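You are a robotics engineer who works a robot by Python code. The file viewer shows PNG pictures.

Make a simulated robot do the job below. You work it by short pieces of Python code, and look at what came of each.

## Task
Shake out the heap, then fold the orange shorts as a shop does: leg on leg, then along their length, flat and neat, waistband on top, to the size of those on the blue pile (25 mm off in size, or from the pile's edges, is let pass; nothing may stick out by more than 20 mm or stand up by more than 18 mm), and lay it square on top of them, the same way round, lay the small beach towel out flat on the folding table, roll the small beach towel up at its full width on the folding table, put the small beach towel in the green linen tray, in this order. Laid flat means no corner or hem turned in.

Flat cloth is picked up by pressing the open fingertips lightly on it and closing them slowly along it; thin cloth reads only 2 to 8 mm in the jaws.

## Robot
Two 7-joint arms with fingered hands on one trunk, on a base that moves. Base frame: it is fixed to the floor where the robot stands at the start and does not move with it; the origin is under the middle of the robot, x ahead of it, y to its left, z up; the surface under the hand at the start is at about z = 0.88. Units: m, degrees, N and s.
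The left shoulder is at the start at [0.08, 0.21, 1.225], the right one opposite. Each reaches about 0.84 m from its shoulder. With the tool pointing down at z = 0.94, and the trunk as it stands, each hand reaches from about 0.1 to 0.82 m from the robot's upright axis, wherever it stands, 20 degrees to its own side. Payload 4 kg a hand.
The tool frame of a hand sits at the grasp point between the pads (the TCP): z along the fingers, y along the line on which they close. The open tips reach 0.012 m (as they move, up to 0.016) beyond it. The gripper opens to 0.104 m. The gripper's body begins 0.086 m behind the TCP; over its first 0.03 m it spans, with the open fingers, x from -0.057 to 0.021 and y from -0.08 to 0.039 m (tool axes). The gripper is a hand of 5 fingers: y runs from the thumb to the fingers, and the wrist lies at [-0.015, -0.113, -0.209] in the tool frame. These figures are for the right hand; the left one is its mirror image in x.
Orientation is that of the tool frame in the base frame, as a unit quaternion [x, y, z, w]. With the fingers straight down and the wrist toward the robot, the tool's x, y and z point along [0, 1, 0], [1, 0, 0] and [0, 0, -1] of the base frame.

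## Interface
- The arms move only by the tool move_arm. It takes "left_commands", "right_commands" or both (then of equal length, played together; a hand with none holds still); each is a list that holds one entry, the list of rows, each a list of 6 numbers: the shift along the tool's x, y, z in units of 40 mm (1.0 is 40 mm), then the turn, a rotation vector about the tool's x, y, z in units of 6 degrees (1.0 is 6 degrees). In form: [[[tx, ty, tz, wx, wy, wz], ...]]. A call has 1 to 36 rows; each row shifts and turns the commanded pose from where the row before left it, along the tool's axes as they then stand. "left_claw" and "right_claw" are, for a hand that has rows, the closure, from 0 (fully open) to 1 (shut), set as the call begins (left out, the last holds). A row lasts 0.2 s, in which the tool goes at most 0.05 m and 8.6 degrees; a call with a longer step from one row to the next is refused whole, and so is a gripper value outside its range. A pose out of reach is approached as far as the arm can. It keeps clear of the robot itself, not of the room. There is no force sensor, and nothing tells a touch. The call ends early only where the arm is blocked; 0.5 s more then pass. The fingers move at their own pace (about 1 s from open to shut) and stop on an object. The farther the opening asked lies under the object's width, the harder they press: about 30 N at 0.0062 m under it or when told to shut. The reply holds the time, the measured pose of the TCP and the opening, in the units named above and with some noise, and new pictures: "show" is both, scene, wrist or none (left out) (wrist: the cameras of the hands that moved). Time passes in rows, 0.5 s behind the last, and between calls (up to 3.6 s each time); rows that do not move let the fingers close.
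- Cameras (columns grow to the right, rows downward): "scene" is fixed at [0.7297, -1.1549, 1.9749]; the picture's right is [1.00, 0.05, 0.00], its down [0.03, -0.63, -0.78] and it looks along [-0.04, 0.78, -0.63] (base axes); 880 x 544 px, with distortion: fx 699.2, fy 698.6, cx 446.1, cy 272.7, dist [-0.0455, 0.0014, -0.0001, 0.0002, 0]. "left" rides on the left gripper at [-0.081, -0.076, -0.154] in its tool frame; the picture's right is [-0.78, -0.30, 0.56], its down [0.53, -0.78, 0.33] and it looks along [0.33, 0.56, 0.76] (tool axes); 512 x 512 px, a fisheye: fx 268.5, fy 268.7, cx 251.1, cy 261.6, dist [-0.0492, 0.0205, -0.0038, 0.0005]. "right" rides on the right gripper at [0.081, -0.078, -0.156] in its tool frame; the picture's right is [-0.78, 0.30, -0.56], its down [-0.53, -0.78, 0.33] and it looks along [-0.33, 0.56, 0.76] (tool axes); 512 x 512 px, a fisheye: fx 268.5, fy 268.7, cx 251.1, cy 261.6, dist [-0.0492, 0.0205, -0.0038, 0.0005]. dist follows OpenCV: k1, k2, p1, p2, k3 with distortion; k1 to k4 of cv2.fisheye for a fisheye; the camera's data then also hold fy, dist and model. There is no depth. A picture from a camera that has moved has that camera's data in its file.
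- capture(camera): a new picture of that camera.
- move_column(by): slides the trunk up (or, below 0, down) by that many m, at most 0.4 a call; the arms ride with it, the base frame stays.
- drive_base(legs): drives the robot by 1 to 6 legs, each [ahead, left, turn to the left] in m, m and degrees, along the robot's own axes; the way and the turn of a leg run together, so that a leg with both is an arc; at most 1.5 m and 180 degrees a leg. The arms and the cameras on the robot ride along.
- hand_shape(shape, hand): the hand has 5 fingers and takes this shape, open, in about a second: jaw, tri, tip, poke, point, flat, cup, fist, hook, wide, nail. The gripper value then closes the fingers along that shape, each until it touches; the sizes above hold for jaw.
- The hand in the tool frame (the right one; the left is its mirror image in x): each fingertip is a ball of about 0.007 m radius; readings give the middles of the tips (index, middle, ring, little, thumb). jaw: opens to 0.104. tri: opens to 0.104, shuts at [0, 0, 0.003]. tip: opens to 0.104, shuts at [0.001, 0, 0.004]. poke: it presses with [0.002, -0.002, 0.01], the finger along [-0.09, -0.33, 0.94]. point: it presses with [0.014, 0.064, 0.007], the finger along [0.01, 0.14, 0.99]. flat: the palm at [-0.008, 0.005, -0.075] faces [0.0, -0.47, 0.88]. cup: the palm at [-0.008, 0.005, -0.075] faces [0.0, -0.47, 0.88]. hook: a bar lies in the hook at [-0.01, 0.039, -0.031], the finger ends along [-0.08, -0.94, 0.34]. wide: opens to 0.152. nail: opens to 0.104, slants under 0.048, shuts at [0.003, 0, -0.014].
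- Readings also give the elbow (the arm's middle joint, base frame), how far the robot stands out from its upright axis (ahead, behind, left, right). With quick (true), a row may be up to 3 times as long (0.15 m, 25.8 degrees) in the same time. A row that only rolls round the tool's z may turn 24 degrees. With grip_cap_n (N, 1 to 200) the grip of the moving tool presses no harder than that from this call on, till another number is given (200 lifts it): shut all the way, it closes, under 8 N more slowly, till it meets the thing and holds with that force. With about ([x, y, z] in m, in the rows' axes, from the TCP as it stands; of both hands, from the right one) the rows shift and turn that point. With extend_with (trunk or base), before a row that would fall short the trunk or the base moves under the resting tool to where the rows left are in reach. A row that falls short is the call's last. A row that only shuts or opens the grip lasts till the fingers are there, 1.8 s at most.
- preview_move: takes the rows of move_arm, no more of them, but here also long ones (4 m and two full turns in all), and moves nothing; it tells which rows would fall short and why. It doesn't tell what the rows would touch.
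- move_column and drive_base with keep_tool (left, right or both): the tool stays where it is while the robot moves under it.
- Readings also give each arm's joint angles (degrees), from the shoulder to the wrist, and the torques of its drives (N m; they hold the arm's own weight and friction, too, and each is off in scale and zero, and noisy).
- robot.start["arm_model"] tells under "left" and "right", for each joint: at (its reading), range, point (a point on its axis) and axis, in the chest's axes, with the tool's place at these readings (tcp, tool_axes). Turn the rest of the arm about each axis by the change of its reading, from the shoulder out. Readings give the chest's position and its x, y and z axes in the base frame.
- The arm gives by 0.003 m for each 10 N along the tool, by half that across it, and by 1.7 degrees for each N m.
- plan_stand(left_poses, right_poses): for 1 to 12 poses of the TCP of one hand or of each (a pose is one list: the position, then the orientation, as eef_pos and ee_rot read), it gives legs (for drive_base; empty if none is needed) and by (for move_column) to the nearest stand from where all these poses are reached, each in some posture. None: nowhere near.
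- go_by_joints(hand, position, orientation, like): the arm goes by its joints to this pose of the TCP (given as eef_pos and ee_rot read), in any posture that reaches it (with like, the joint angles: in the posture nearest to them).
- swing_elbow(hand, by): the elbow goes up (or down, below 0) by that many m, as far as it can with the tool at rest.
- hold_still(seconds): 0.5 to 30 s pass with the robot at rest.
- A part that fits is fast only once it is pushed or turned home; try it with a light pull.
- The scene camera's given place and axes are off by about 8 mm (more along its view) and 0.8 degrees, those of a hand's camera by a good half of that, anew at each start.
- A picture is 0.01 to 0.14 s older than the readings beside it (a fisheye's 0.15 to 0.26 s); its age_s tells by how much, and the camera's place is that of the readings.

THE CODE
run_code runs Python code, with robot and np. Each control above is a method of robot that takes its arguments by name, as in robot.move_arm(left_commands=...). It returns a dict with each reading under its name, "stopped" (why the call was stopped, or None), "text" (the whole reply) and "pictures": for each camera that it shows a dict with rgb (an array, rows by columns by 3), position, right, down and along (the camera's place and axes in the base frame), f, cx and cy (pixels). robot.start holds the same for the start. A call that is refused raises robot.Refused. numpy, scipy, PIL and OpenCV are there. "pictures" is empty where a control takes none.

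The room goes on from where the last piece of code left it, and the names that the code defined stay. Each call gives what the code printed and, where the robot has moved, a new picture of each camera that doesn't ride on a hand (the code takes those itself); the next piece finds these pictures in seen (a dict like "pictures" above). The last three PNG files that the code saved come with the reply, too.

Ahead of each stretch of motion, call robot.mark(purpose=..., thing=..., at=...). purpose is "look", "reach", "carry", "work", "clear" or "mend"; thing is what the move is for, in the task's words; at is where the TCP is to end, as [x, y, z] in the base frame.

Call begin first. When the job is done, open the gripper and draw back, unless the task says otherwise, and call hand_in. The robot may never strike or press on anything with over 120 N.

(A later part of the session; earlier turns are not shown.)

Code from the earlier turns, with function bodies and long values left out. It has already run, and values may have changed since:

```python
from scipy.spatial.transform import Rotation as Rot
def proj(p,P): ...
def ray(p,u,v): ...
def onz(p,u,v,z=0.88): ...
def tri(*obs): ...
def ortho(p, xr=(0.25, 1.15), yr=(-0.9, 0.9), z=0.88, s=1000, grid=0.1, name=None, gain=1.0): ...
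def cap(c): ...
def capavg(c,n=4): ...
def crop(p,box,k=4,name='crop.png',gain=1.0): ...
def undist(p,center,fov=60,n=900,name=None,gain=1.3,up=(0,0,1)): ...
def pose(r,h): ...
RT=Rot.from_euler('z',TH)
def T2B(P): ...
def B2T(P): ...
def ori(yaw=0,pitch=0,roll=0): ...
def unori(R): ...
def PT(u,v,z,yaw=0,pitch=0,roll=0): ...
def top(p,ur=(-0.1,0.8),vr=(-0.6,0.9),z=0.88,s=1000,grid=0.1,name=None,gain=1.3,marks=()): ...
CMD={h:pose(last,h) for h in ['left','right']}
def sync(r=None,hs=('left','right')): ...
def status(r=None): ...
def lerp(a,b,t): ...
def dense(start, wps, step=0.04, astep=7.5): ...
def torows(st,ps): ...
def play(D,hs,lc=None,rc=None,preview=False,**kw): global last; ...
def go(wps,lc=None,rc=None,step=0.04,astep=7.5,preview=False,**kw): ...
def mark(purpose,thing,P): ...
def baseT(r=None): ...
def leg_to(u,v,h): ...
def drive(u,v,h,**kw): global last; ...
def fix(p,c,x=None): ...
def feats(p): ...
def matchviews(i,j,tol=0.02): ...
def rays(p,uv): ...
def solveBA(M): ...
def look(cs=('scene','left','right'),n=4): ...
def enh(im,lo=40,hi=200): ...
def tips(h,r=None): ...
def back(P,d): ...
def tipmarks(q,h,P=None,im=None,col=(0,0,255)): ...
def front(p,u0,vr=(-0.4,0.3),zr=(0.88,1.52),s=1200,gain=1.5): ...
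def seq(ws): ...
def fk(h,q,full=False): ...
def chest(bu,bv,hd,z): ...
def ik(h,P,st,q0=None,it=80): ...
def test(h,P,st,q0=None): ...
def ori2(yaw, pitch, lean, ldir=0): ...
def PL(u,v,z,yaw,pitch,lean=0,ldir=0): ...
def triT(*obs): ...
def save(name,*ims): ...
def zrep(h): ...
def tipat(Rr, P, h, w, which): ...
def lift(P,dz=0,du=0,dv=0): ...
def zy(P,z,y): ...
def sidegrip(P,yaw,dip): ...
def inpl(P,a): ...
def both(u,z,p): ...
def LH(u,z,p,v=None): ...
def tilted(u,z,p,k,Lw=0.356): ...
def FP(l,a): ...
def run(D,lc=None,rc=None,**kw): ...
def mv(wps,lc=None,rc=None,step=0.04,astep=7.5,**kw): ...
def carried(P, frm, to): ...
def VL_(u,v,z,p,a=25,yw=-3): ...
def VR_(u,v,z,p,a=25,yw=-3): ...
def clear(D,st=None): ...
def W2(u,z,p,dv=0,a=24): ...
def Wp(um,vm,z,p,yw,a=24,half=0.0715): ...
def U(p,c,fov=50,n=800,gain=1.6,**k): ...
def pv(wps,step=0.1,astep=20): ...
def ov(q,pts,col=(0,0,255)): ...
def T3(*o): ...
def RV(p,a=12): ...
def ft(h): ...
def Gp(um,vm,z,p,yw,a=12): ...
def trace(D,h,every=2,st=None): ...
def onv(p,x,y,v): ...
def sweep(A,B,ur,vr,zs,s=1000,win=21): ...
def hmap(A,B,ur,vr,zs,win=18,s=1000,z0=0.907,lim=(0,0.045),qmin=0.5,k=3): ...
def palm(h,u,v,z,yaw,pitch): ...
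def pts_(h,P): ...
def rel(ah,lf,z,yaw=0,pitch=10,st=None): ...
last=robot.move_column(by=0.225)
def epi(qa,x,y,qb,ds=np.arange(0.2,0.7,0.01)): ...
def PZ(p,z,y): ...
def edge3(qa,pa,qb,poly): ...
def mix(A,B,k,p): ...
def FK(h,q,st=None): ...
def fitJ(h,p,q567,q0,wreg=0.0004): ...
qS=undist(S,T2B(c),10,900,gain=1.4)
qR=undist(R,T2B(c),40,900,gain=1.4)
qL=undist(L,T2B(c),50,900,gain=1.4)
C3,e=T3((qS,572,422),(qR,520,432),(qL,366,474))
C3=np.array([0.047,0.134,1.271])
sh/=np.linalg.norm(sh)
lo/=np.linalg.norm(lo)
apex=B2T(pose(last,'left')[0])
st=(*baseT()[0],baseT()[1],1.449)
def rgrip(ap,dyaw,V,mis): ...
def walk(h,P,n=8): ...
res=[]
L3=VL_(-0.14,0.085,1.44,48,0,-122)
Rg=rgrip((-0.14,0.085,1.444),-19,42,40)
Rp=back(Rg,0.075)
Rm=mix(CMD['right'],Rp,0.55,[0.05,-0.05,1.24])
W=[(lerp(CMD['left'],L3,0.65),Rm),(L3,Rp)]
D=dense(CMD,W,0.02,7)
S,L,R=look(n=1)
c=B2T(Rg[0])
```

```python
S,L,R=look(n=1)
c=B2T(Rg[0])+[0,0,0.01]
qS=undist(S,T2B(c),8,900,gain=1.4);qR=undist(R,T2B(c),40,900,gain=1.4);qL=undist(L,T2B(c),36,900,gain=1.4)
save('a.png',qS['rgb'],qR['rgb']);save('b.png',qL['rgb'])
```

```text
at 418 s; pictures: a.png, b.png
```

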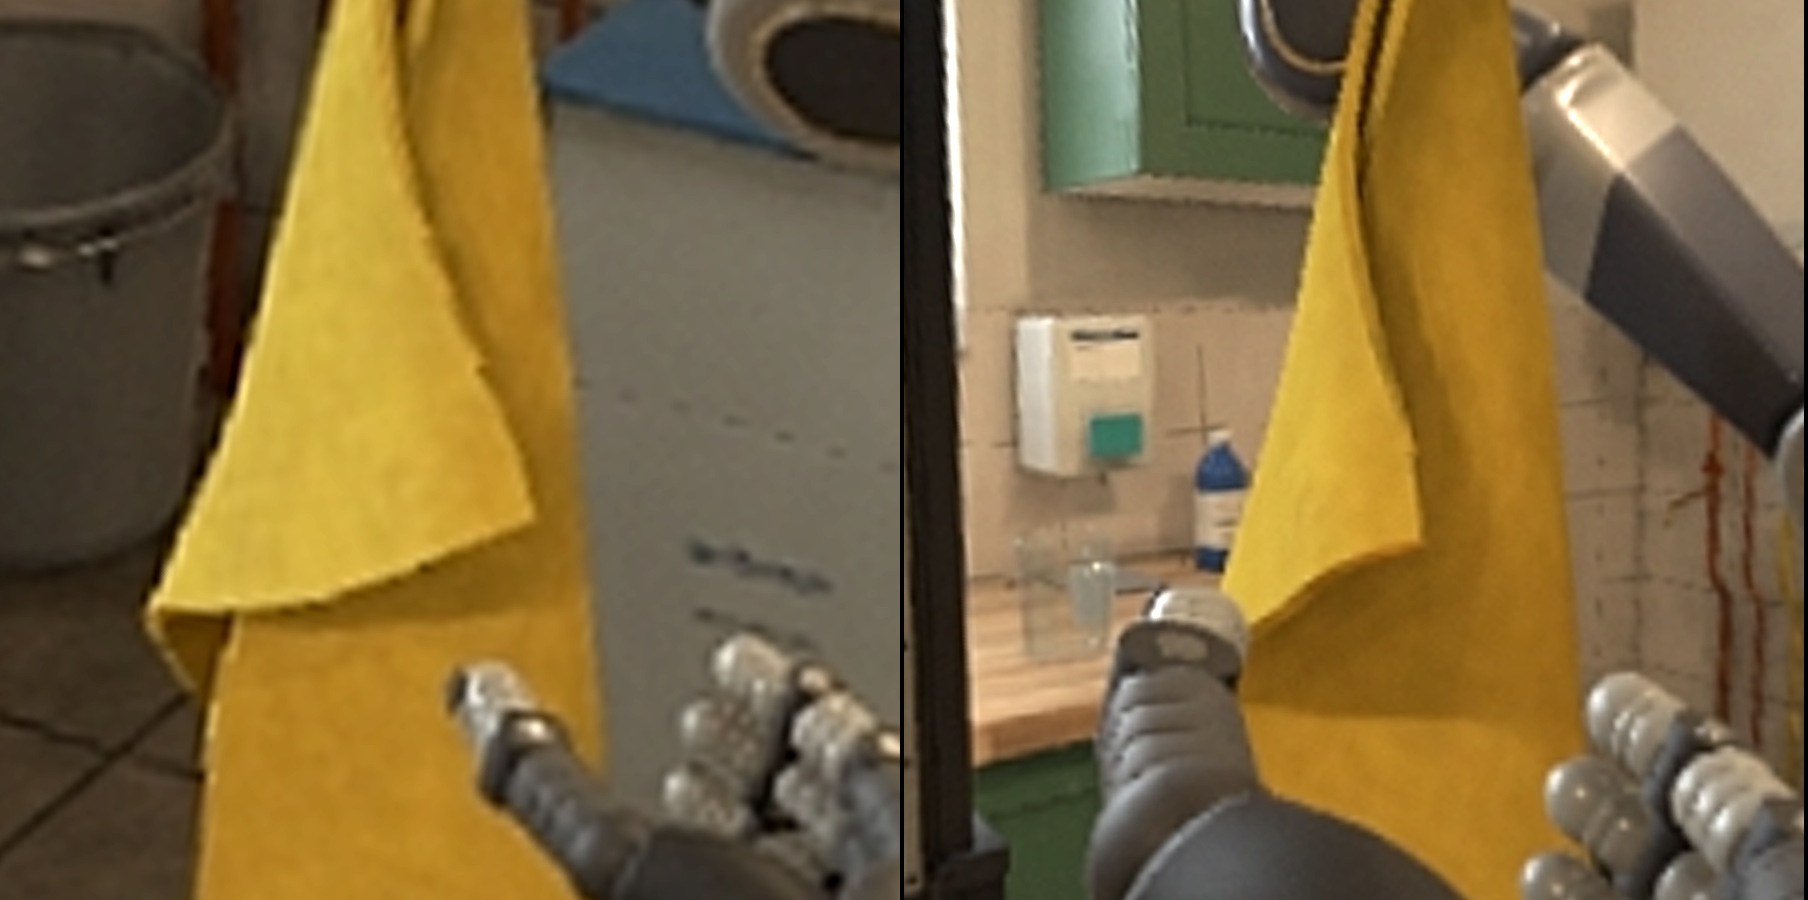

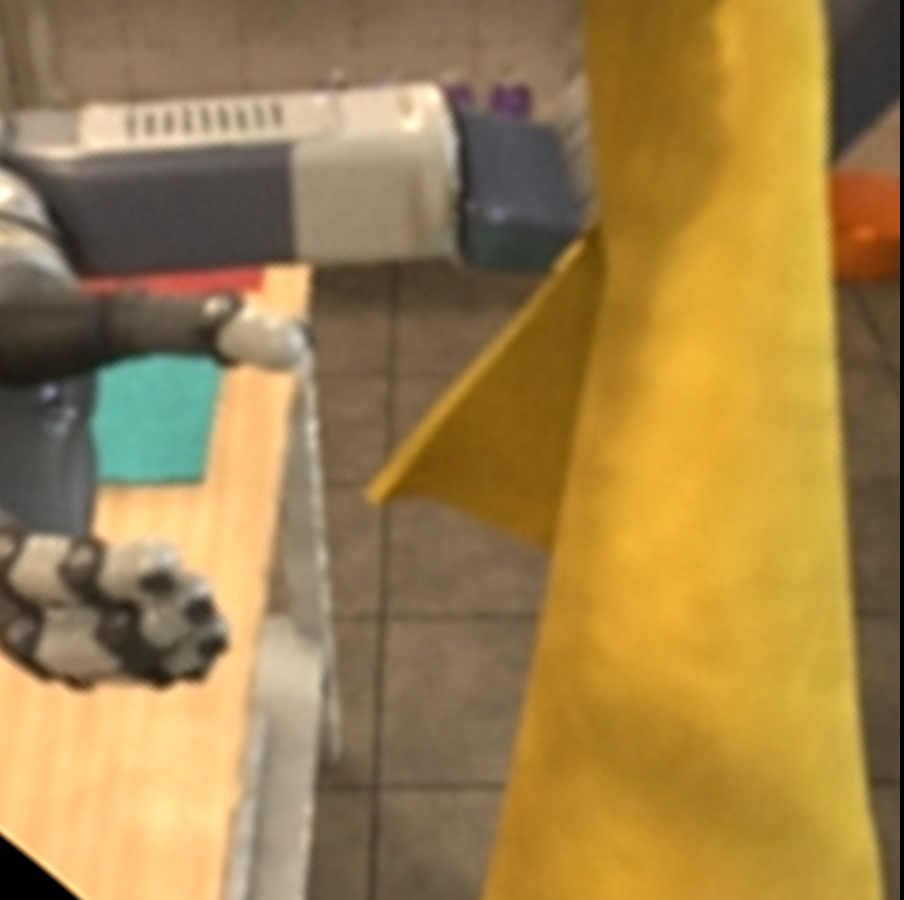

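```python
C3,e=T3((qS,535,520),(qR,519,540),(qL,372,498));print(C3,e)
print('short');E1=edge3(qS,[(512,455),(488,385),(455,320)],qR,[(519,540),(508,440),(478,350),(462,250)])
print('long');E2=edge3(qS,[(480,541),(430,562),(350,592)],qR,[(519,540),(470,550),(410,585),(345,635)])
sh=E1[1]-C3;sh/=np.linalg.norm(sh);lo=E2[1]-C3;lo/=np.linalg.norm(lo);print(sh,lo,sh@lo)
Pm=pose(last,'right');toT=lambda d:Pm[1].inv().apply(RT.apply(d)).round(2)
print('in tool: short',toT(sh),'long',toT(lo),'normal',toT(np.cross(lo,sh)),'corner',Pm[1].inv().apply(T2B(C3)-Pm[0]).round(3))
```

```text
[-0.0993  0.0266  1.2699] [1.5 2.1 1.7]
short
[-0.1064  0.0304  1.2842] [510. 456.] 0.0
[-0.1106  0.0267  1.3026] [484. 367.] 0.0
[-0.1235  0.0343  1.3121] [473. 320.] 0.0
long
[-0.1103  0.0228  1.2645] [469. 550.] 0.0
[-0.1214  0.0195  1.2576] [425. 576.] 0.1
[-0.1416  0.0178  1.2447] [366. 619.] 0.0
[-0.32605092  0.00396023  0.94534391] [-0.84071564 -0.27185193 -0.4682881 ] -0.16965378827580824
in tool: short [ 0.74 -0.42  0.53] long [-0.79 -0.37  0.49] normal [0.01 0.78 0.61] corner [0.004 0.011 0.057]
at 418 s; pictures: none, as the robot has not moved
```

```python
Rg=(CMD['right'][0]+CMD['right'][1].apply([0,-0.001,0.072]),CMD['right'][1])
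mv([(None,back(Rg,0.03),0.021),(None,Rg,0.015)],rc=0.55)
run({'right':[Rg]*5},None,1);status();print(last['right_fingertips'])
S,L,R=look(n=1)
c=B2T(Rg[0])
save('a.png',U(S,c,8,900,1.4),U(R,c,40,900,1.4));save('b.png',U(L,c,36,900,1.4))
```

```text
left T [-0.1402  0.0846  1.4422] ypr [-122.1   48.1    0. ] err mm [-0.2 -0.4  2.2] ang 0.1 w 0.0 J [31, 55, -32, 96, 135, -100, -41] elb [-0.17  0.36  1.26]
right T [-0.1163  0.0203  1.2743] ypr [ 68.6 -19.3 105.9] err mm [ 0.6 -2.2  0.1] ang 0.3 w 0.0002 J [22, 27, -37, 78, 109, -104, 35] elb [-0.27 -0.25  1.17]
base T [-0.455  0.019] -0.5 chest z 1.4487 t 422.7 stopped None
[[0.0061, 0.0033, 0.0047], [-0.0112, 0.0001, 0.0038], [-0.0275, 0.0003, 0.0003], [-0.0427, 0.0013, -0.0125], [0.0001, -0.0104, 0.0045]]
at 423 s; pictures: scene, a.png, b.png
```

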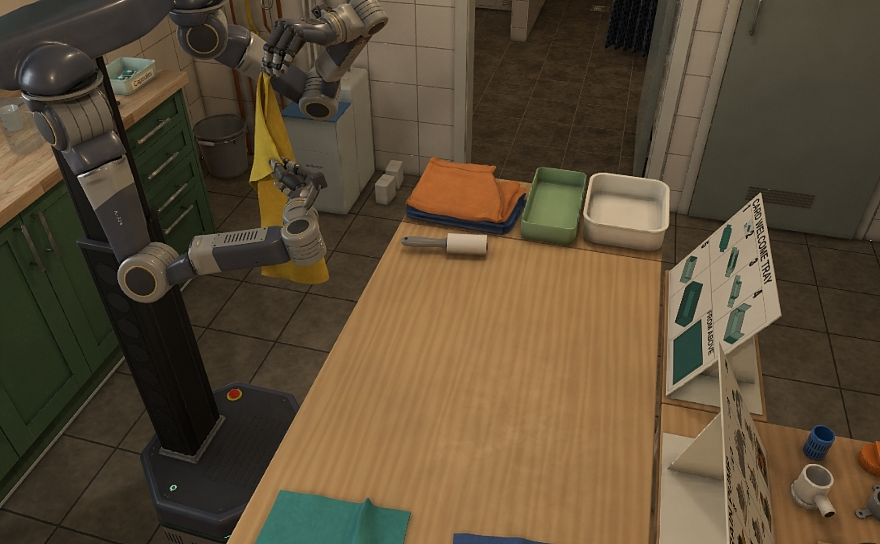

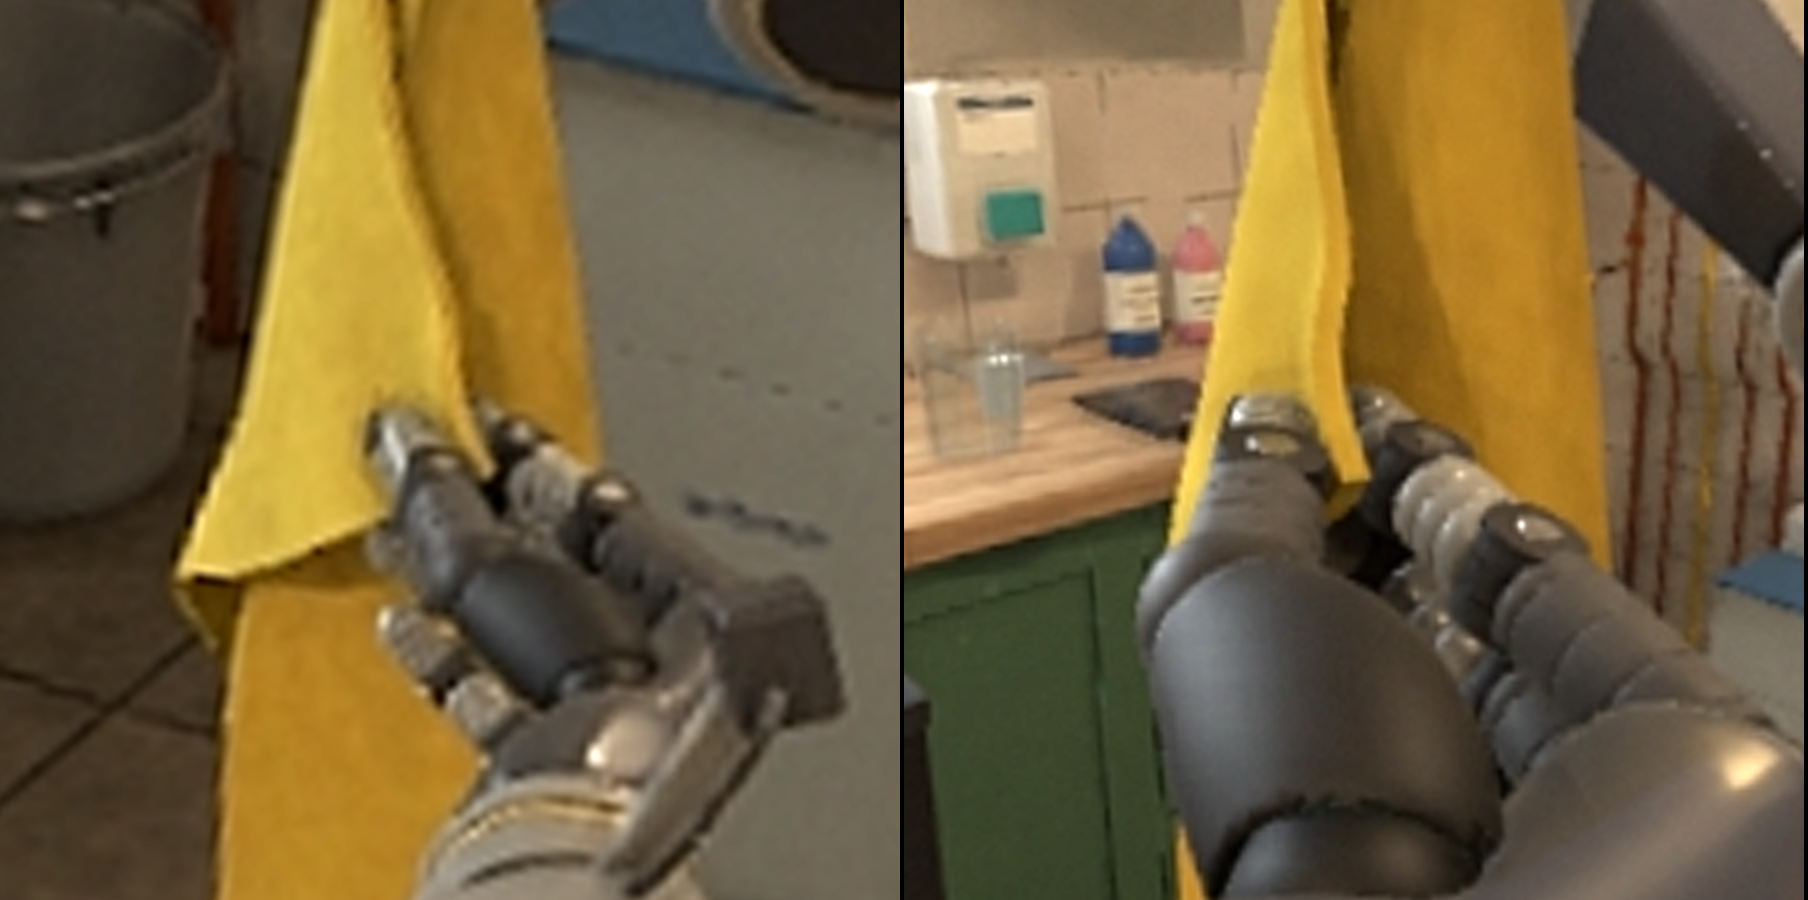

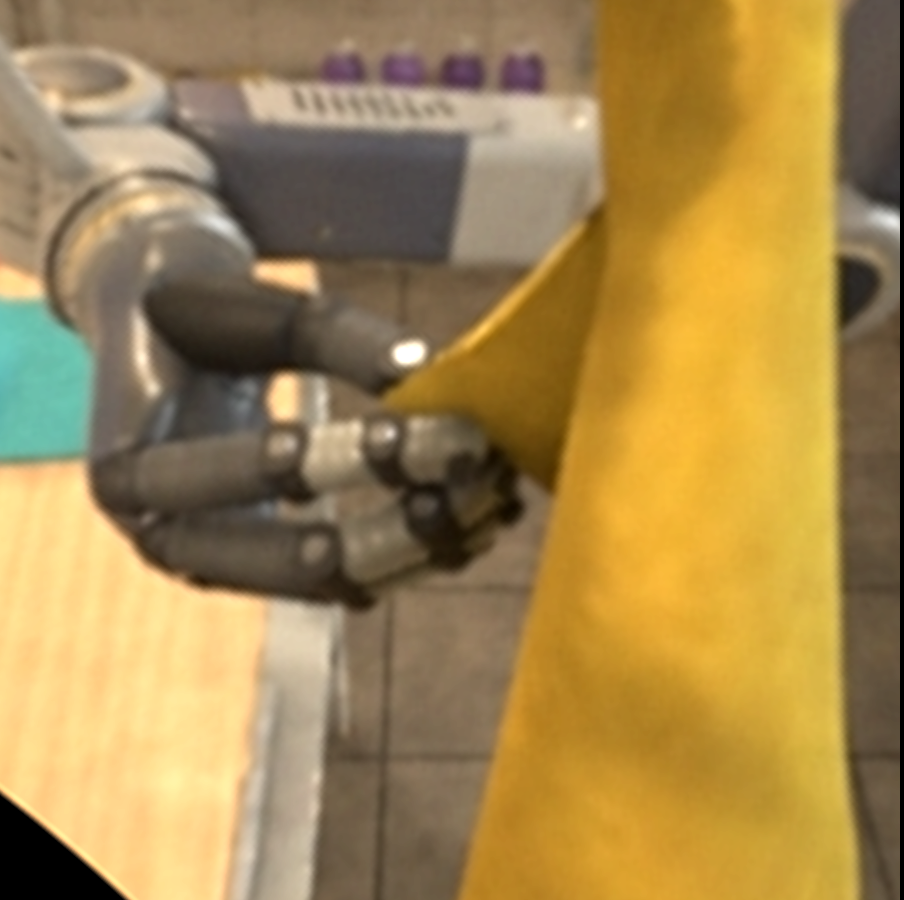

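```python
La,Ra=CMD['left'],CMD['right']
vc=0.0
Lf=VL_(0.12,vc+0.088,1.43,30,12,0);Rf=VR_(0.12,vc-0.088,1.43,30,30,0)
W=[(mix(La,Lf,0.3,[-0.08,0.085,1.44]),mix(Ra,Rf,0.3,[-0.06,-0.02,1.305])),
   (mix(La,Lf,0.65,[0.01,0.087,1.44]),mix(Ra,Rf,0.65,[0.015,-0.065,1.36])),(Lf,Rf)]
D=dense(CMD,W,0.025,7);print(len(D['left']),[float(round(np.linalg.norm(a[0]-b[0]),3)) for a,b in zip(D['left'],D['right'])])
trace(D,'left',5);trace(D,'right',4)
mark('work','small beach towel: open it out',Rf)
run(D);status()
S,L,R=look(n=1)
save('a.png',U(S,[0.12,0,1.2],28,900,1.4),L['rgb'],R['rgb'])
```

```text
17 [0.176, 0.174, 0.173, 0.172, 0.172, 0.17, 0.169, 0.168, 0.168, 0.17, 0.172, 0.17, 0.169, 0.169, 0.17, 0.173, 0.176]
l 4 [-0.08   0.085  1.44 ] 0.1 [42, 52, -33, 108, 115, -83, -26] [-0.22  0.39  1.25]
l 9 [-0.005  0.087  1.44 ] 0.0 [46, 56, -39, 117, 82, -69, 4] [-0.22  0.41  1.27]
l 14 [0.083 0.088 1.433] 0.1 [35, 68, -49, 115, 40, -77, 43] [-0.16  0.4   1.33]
l 16 [0.12  0.088 1.43 ] 0.1 [27, 73, -52, 108, 27, -86, 54] [-0.13  0.37  1.35]
r 3 [-0.071 -0.012  1.299] 0.0 [30, 34, -34, 89, 98, -100, 35] [-0.25 -0.28  1.19]
r 7 [-0.022 -0.042  1.332] 0.0 [34, 42, -32, 99, 86, -94, 36] [-0.23 -0.31  1.21]
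r 11 [ 0.032 -0.069  1.372] 0.0 [36, 49, -32, 107, 70, -87, 36] [-0.21 -0.33  1.24]
r 15 [ 0.103 -0.084  1.418] 0.1 [33, 56, -35, 108, 48, -76, 37] [-0.19 -0.33  1.27]
r 16 [ 0.12  -0.088  1.43 ] 0.1 [32, 57, -36, 108, 41, -73, 38] [-0.18 -0.33  1.27]
left T [0.1192 0.0874 1.4317] ypr [ -0.2  30.  -11.7] err mm [-0.8 -0.6  1.7] ang 0.3 w 0.0 J [27, 75, -53, 109, 28, -86, 55] elb [-0.12  0.37  1.36]
right T [ 0.1196 -0.0908  1.4288] ypr [ 0.3 29.8 30. ] err mm [-0.4 -2.8 -1.2] ang 0.4 w 0.0002 J [32, 57, -35, 109, 42, -74, 37] elb [-0.18 -0.33  1.27]
base T [-0.455  0.019] -0.5 chest z 1.4466 t 427.0 stopped None
at 427 s; pictures: scene, a.png
```

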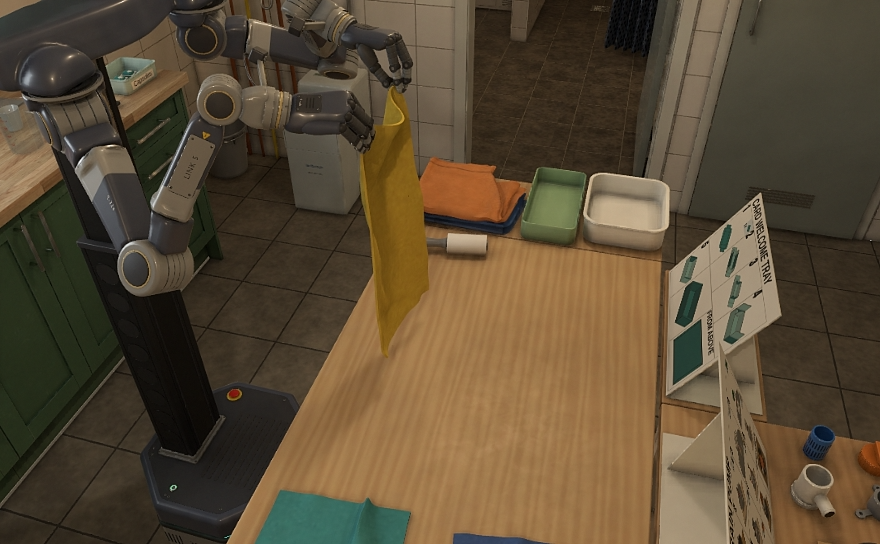

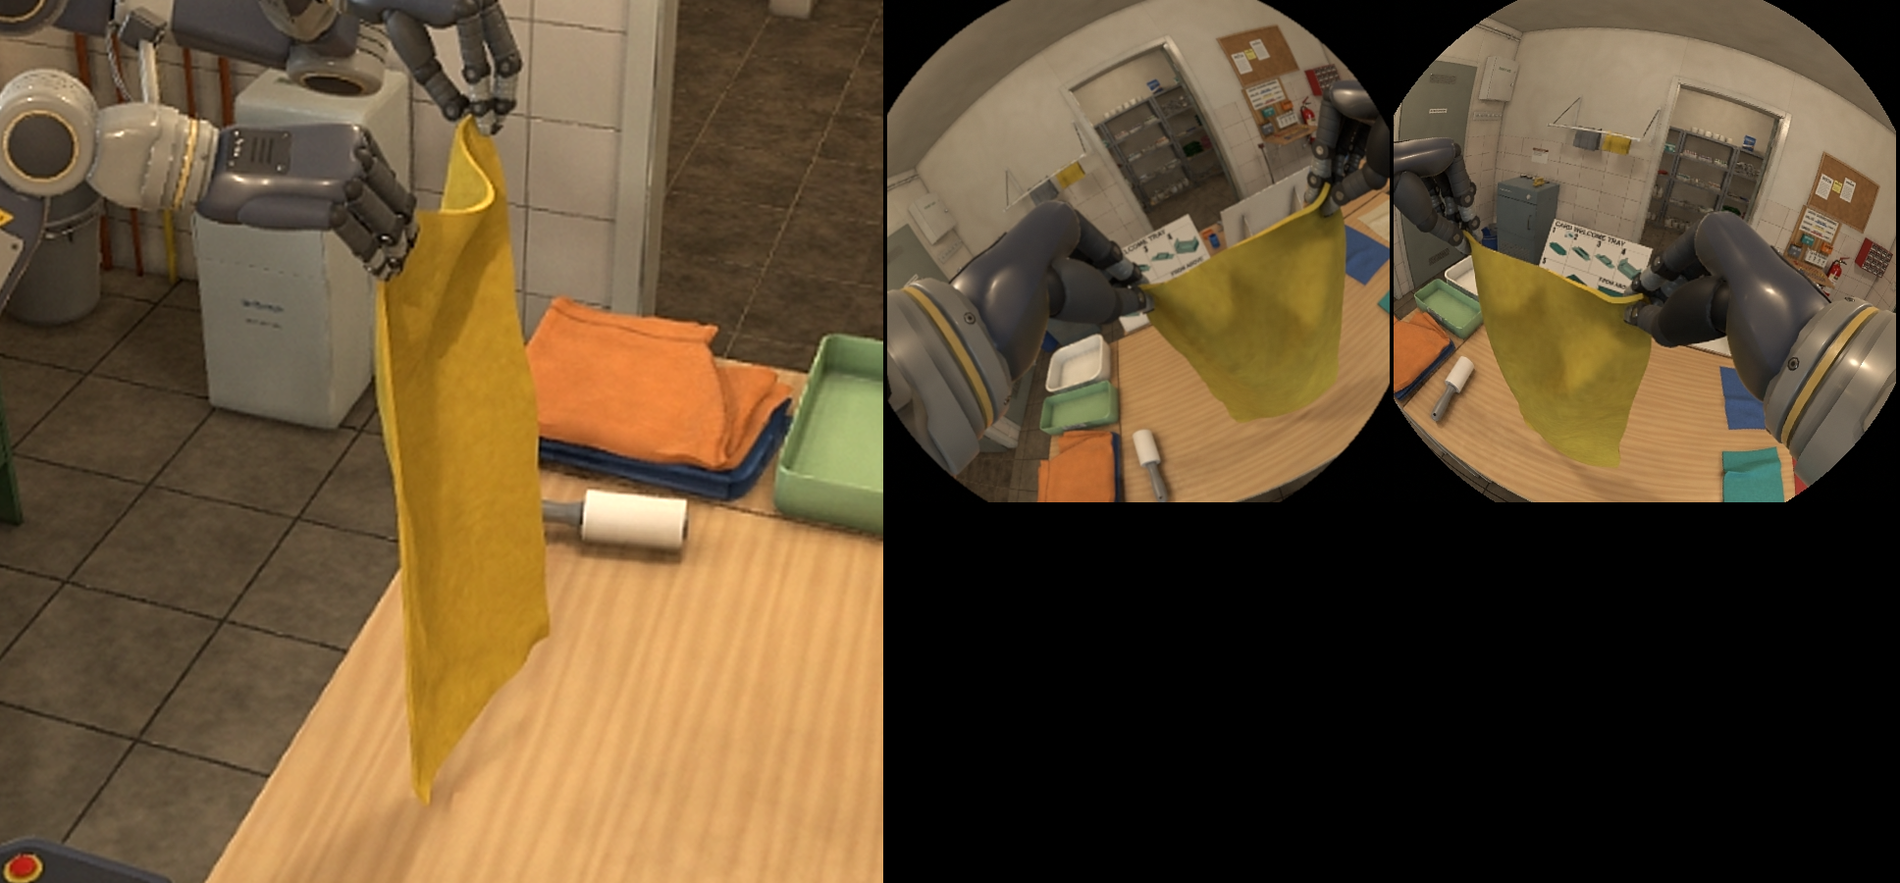

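```python
S,L,R=look(n=1)
c=np.array([0.13,0,1.0])
qS=undist(S,T2B(c),16,800,gain=1.4);qR=undist(R,T2B(c),50,800,gain=1.4,up=RT.apply([1,0,0]));qL=undist(L,T2B(c),50,800,gain=1.4,up=RT.apply([1,0,0]))
save('a.png',qS['rgb'],qR['rgb']);save('b.png',qL['rgb'])
```

```text
at 431 s; pictures: a.png, b.png
```

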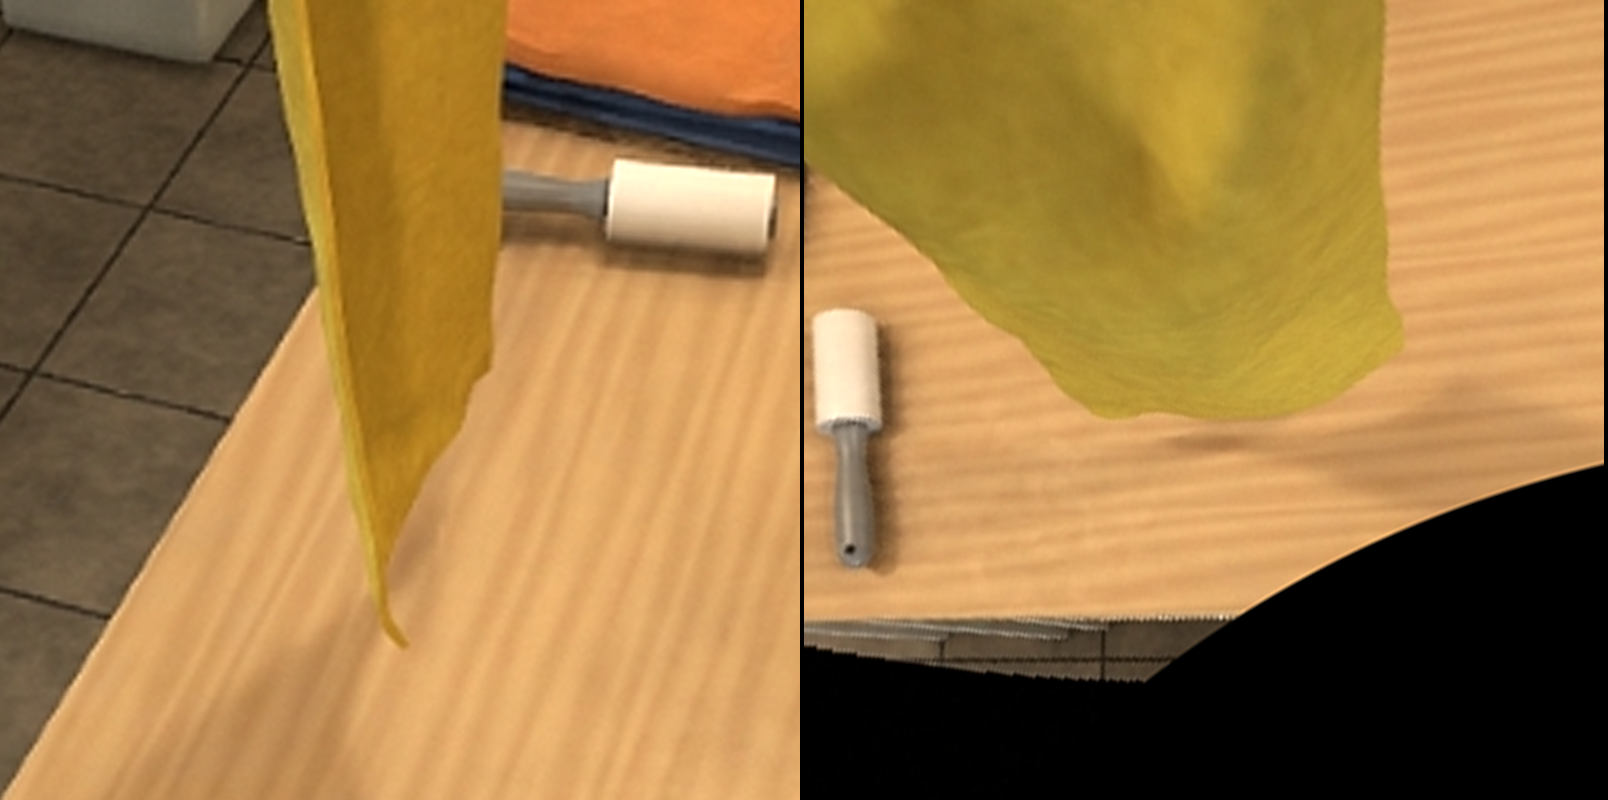

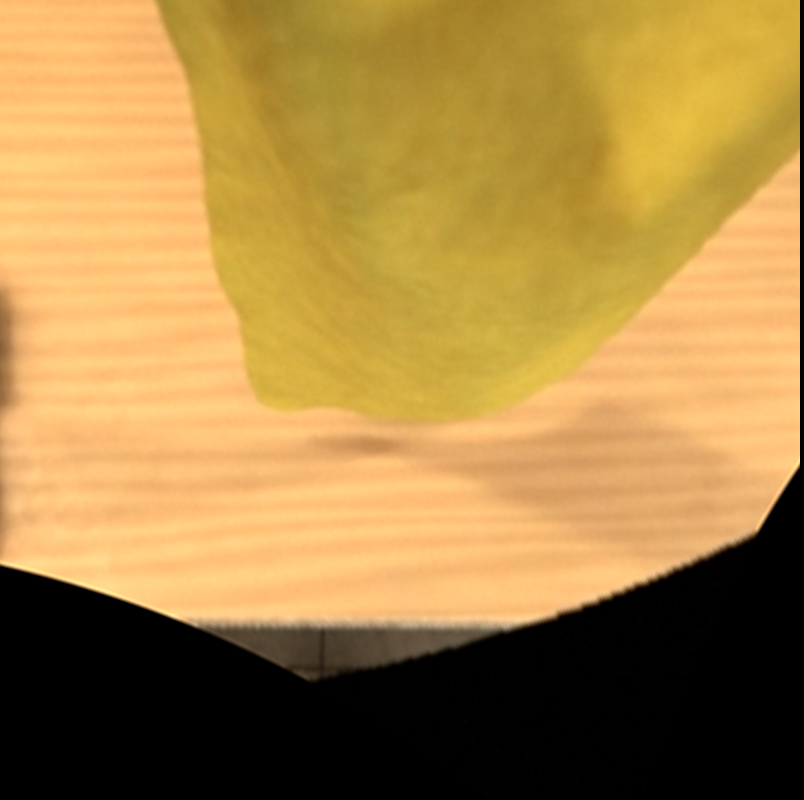

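```python
print(T3((qS,492,368),(qL,260,403),(qR,290,413)));print(T3((qS,408,648),(qR,599,335)))
```

```text
(array([0.1448, 0.0983, 0.9447]), array([5.5, 2. , 3.5]))
(array([ 0.1823, -0.136 ,  0.9623]), array([0.6, 0.6]))
at 431 s; pictures: none, as the robot has not moved
```

```python
vc=0.0;HT=0.1015
def TW(u,z,p,aL=12,aR=26,half=None):
    half=half or HT;return (VL_(u,vc+half,z,p,aL,0),VR_(u,vc-half,z,p,aR,0))
mark('carry','small beach towel: lay it out flat',TW(0.03,0.9,25)[1])
drive(-0.31,0.005,0)
W=[TW(0.40,1.425,38,half=0.098)+(0.025,),TW(0.535,1.395,46)+(0.02,),TW(0.515,1.358,44)+(0.014,),TW(0.47,1.338,42)+(0.016,),TW(0.40,1.275,38)+(0.024,),TW(0.27,1.143,30)+(0.03,)]
D=dense(CMD,W,0.03,5);print(len(D['left']));clear(D)
run(D);status()
S,L,R=look(n=1)
save('a.png',U(S,[0.35,0,0.98],28,900,1.4),top(S,(0.1,0.65),(-0.25,0.25),0.885,1500,0.05))
```

```text
32
left least table clearance (np.float64(0.271), 'elbow', [-0.15, 0.32, 1.18]) ik err 0.0002 end q [49, 21, -75, 100, -7, -42, 41]
right least table clearance (np.float64(0.262), 'elbow', [-0.12, -0.28, 1.18]) ik err 0.0002 end q [41, 11, -46, 97, 33, -36, -2]
left T [0.2675 0.1014 1.1448] ypr [ -0.3  29.8 -11.8] err mm [-2.5 -0.1  1.8] ang 0.3 w 0.0 J [50, 21, -75, 101, -6, -42, 40] elb [-0.18  0.31  1.17]
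right T [ 0.2706 -0.1008  1.1444] ypr [ 0.2 30.  25.7] err mm [0.6 0.7 1.4] ang 0.3 w 0.0002 J [40, 11, -46, 97, 32, -36, -1] elb [-0.2  -0.24  1.15]
base T [-0.307  0.007] 0.0 chest z 1.4478 t 441.2 stopped None
at 441 s; pictures: scene, a.png
```

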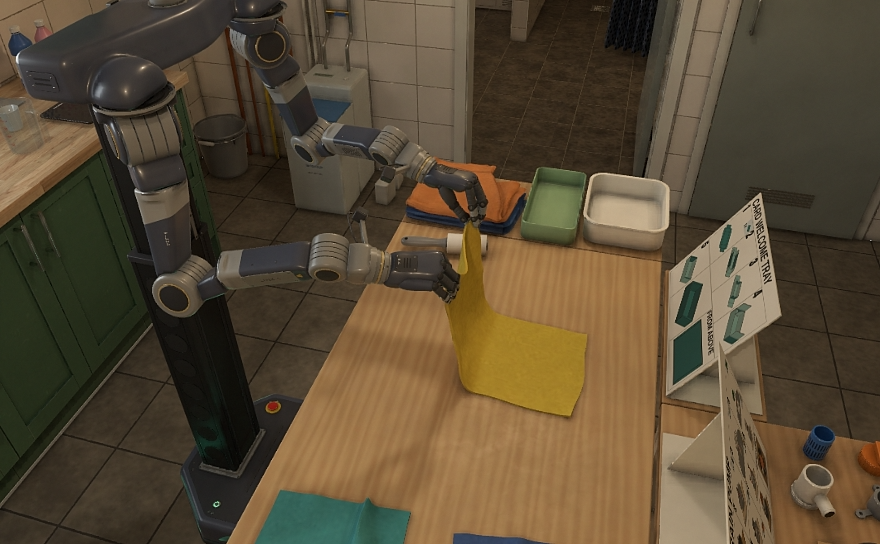

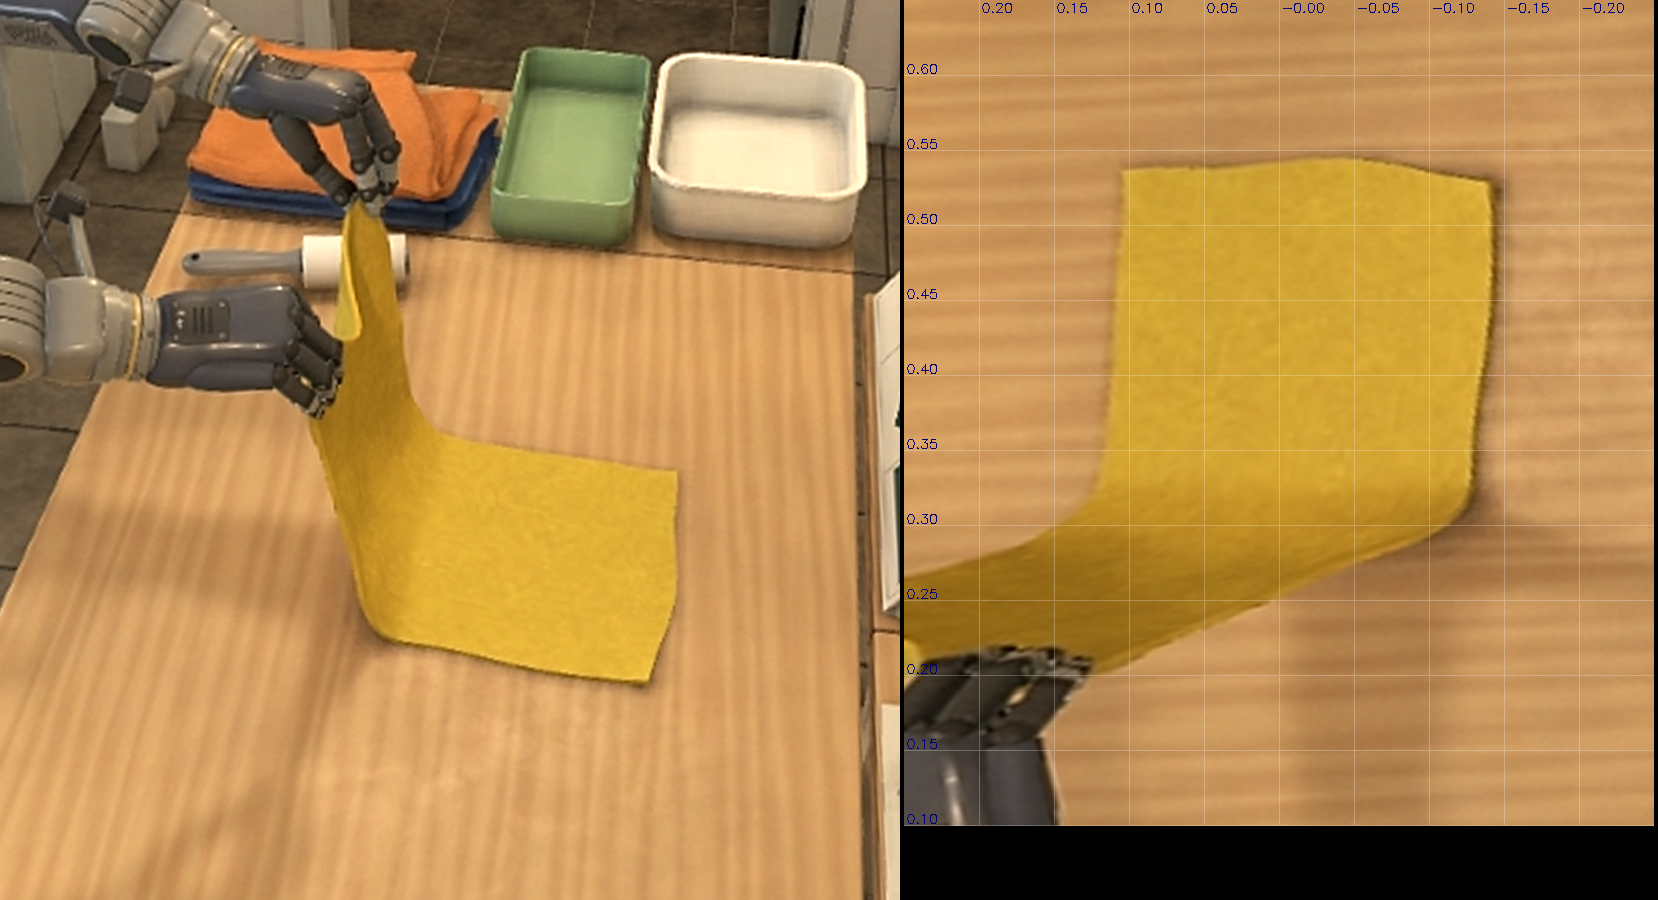

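```python
drive(-0.395,0.005,0)
last=robot.move_column(by=-0.085);sync();status()
W=[TW(0.125,0.995,25,half=0.104),TW(0.075,0.948,24,half=0.105),TW(0.042,0.915,24,half=0.105)]
D=dense(CMD,W,0.02,5);print(len(D['left']));clear(D)
run(D);status()
S,L,R=look(n=2)
save('a.png',U(S,[0.25,0,0.9],28,900,1.4),top(S,(-0.05,0.6),(-0.25,0.25),0.885,1400,0.05));save('b.png',L['rgb'],R['rgb'])
```

```text
left T [0.1776 0.0992 1.0598] ypr [ -0.   30.1 -12.1] err mm [0. 0. 0.] ang 0.0 w 0.0 J [50, 21, -75, 101, -6, -42, 40] elb [-0.27  0.3   1.08]
right T [ 0.1811 -0.1037  1.0602] ypr [ 0.2 30.1 25.8] err mm [0. 0. 0.] ang 0.0 w 0.0002 J [41, 11, -46, 97, 32, -36, -1] elb [-0.29 -0.25  1.06]
base T [-0.398  0.006] 0.0 chest z 1.3623 t 445.1 stopped None
12
left least table clearance (np.float64(0.119), 'w7', [-0.09, 0.15, 1.02]) ik err 0.0012 end q [106, 27, -146, 99, -41, -31, 78]
right least table clearance (np.float64(0.104), 'w7', [-0.08, -0.19, 1.01]) ik err 0.0001 end q [46, -23, -27, 95, 59, -39, -58]
left T [0.0432 0.1055 0.9141] ypr [ -0.1  23.8 -11.9] err mm [ 1.2  0.5 -0.9] ang 0.3 w 0.0 J [95, 31, -142, 99, -43, -35, 88] elb [-0.34  0.38  1.11]
right T [ 0.042  -0.1022  0.9169] ypr [-0.2 23.7 26.2] err mm [0.  2.8 1.9] ang 0.3 w 0.0002 J [44, -23, -27, 96, 58, -38, -56] elb [-0.42 -0.12  1.09]
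base T [-0.398  0.006] 0.0 chest z 1.3624 t 448.7 stopped None
at 449 s; pictures: scene, a.png, b.png
```

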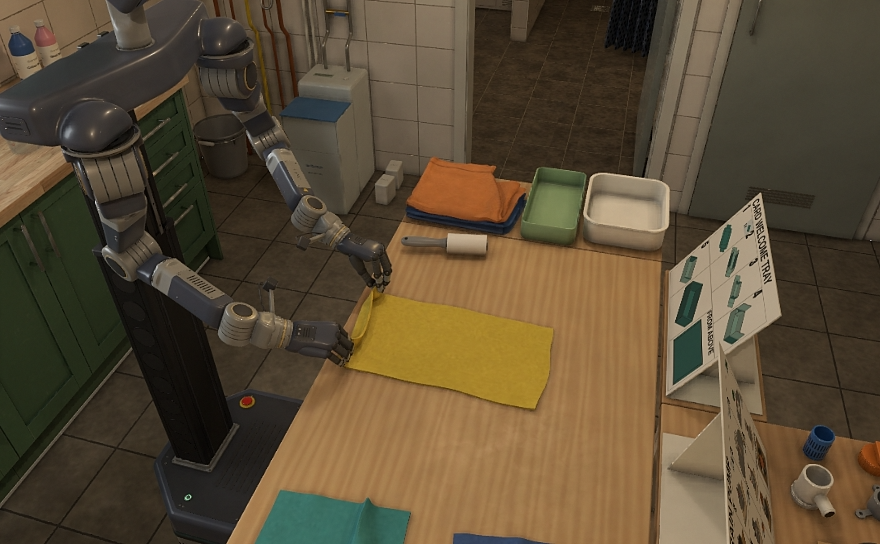

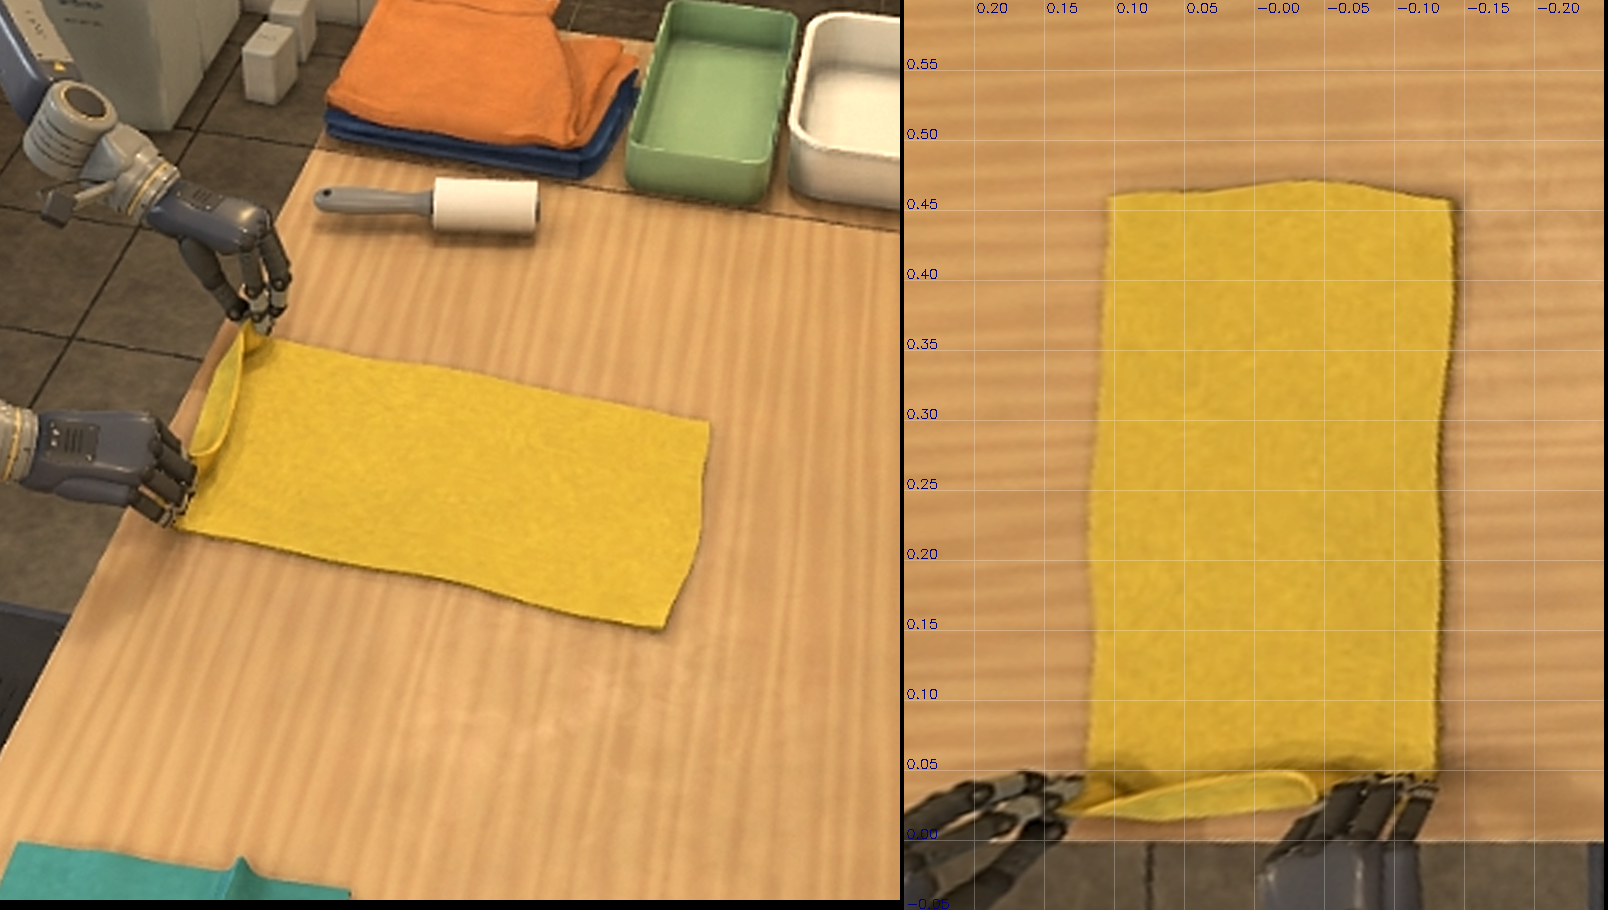

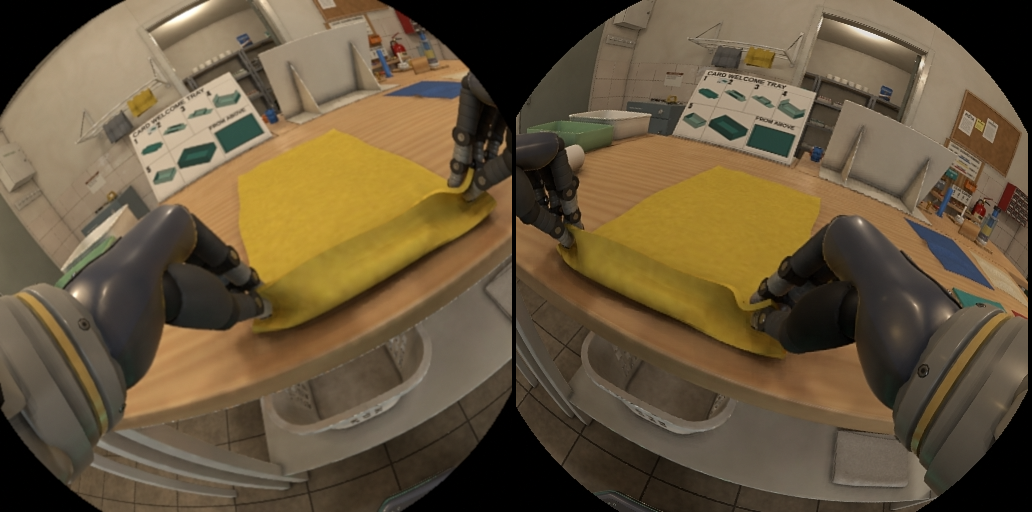

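```python
import time, inspect
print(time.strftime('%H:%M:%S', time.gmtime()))
status()
S,L,R=look()
save('a',S['rgb'])
save('b',L['rgb'],R['rgb'])
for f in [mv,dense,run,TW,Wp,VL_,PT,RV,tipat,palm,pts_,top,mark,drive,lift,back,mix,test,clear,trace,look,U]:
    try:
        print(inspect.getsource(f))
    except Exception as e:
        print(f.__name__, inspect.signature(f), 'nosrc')
```

```text
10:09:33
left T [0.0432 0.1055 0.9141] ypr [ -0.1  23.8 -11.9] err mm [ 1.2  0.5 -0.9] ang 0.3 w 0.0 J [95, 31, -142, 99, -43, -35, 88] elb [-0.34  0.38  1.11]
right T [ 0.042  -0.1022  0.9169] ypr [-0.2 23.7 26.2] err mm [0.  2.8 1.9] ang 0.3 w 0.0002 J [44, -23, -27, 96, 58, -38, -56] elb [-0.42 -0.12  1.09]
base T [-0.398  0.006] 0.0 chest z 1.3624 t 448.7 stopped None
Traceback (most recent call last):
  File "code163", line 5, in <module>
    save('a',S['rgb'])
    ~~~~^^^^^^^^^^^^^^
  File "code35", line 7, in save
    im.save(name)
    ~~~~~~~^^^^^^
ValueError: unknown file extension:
at 449 s; pictures: none, as the robot has not moved
```

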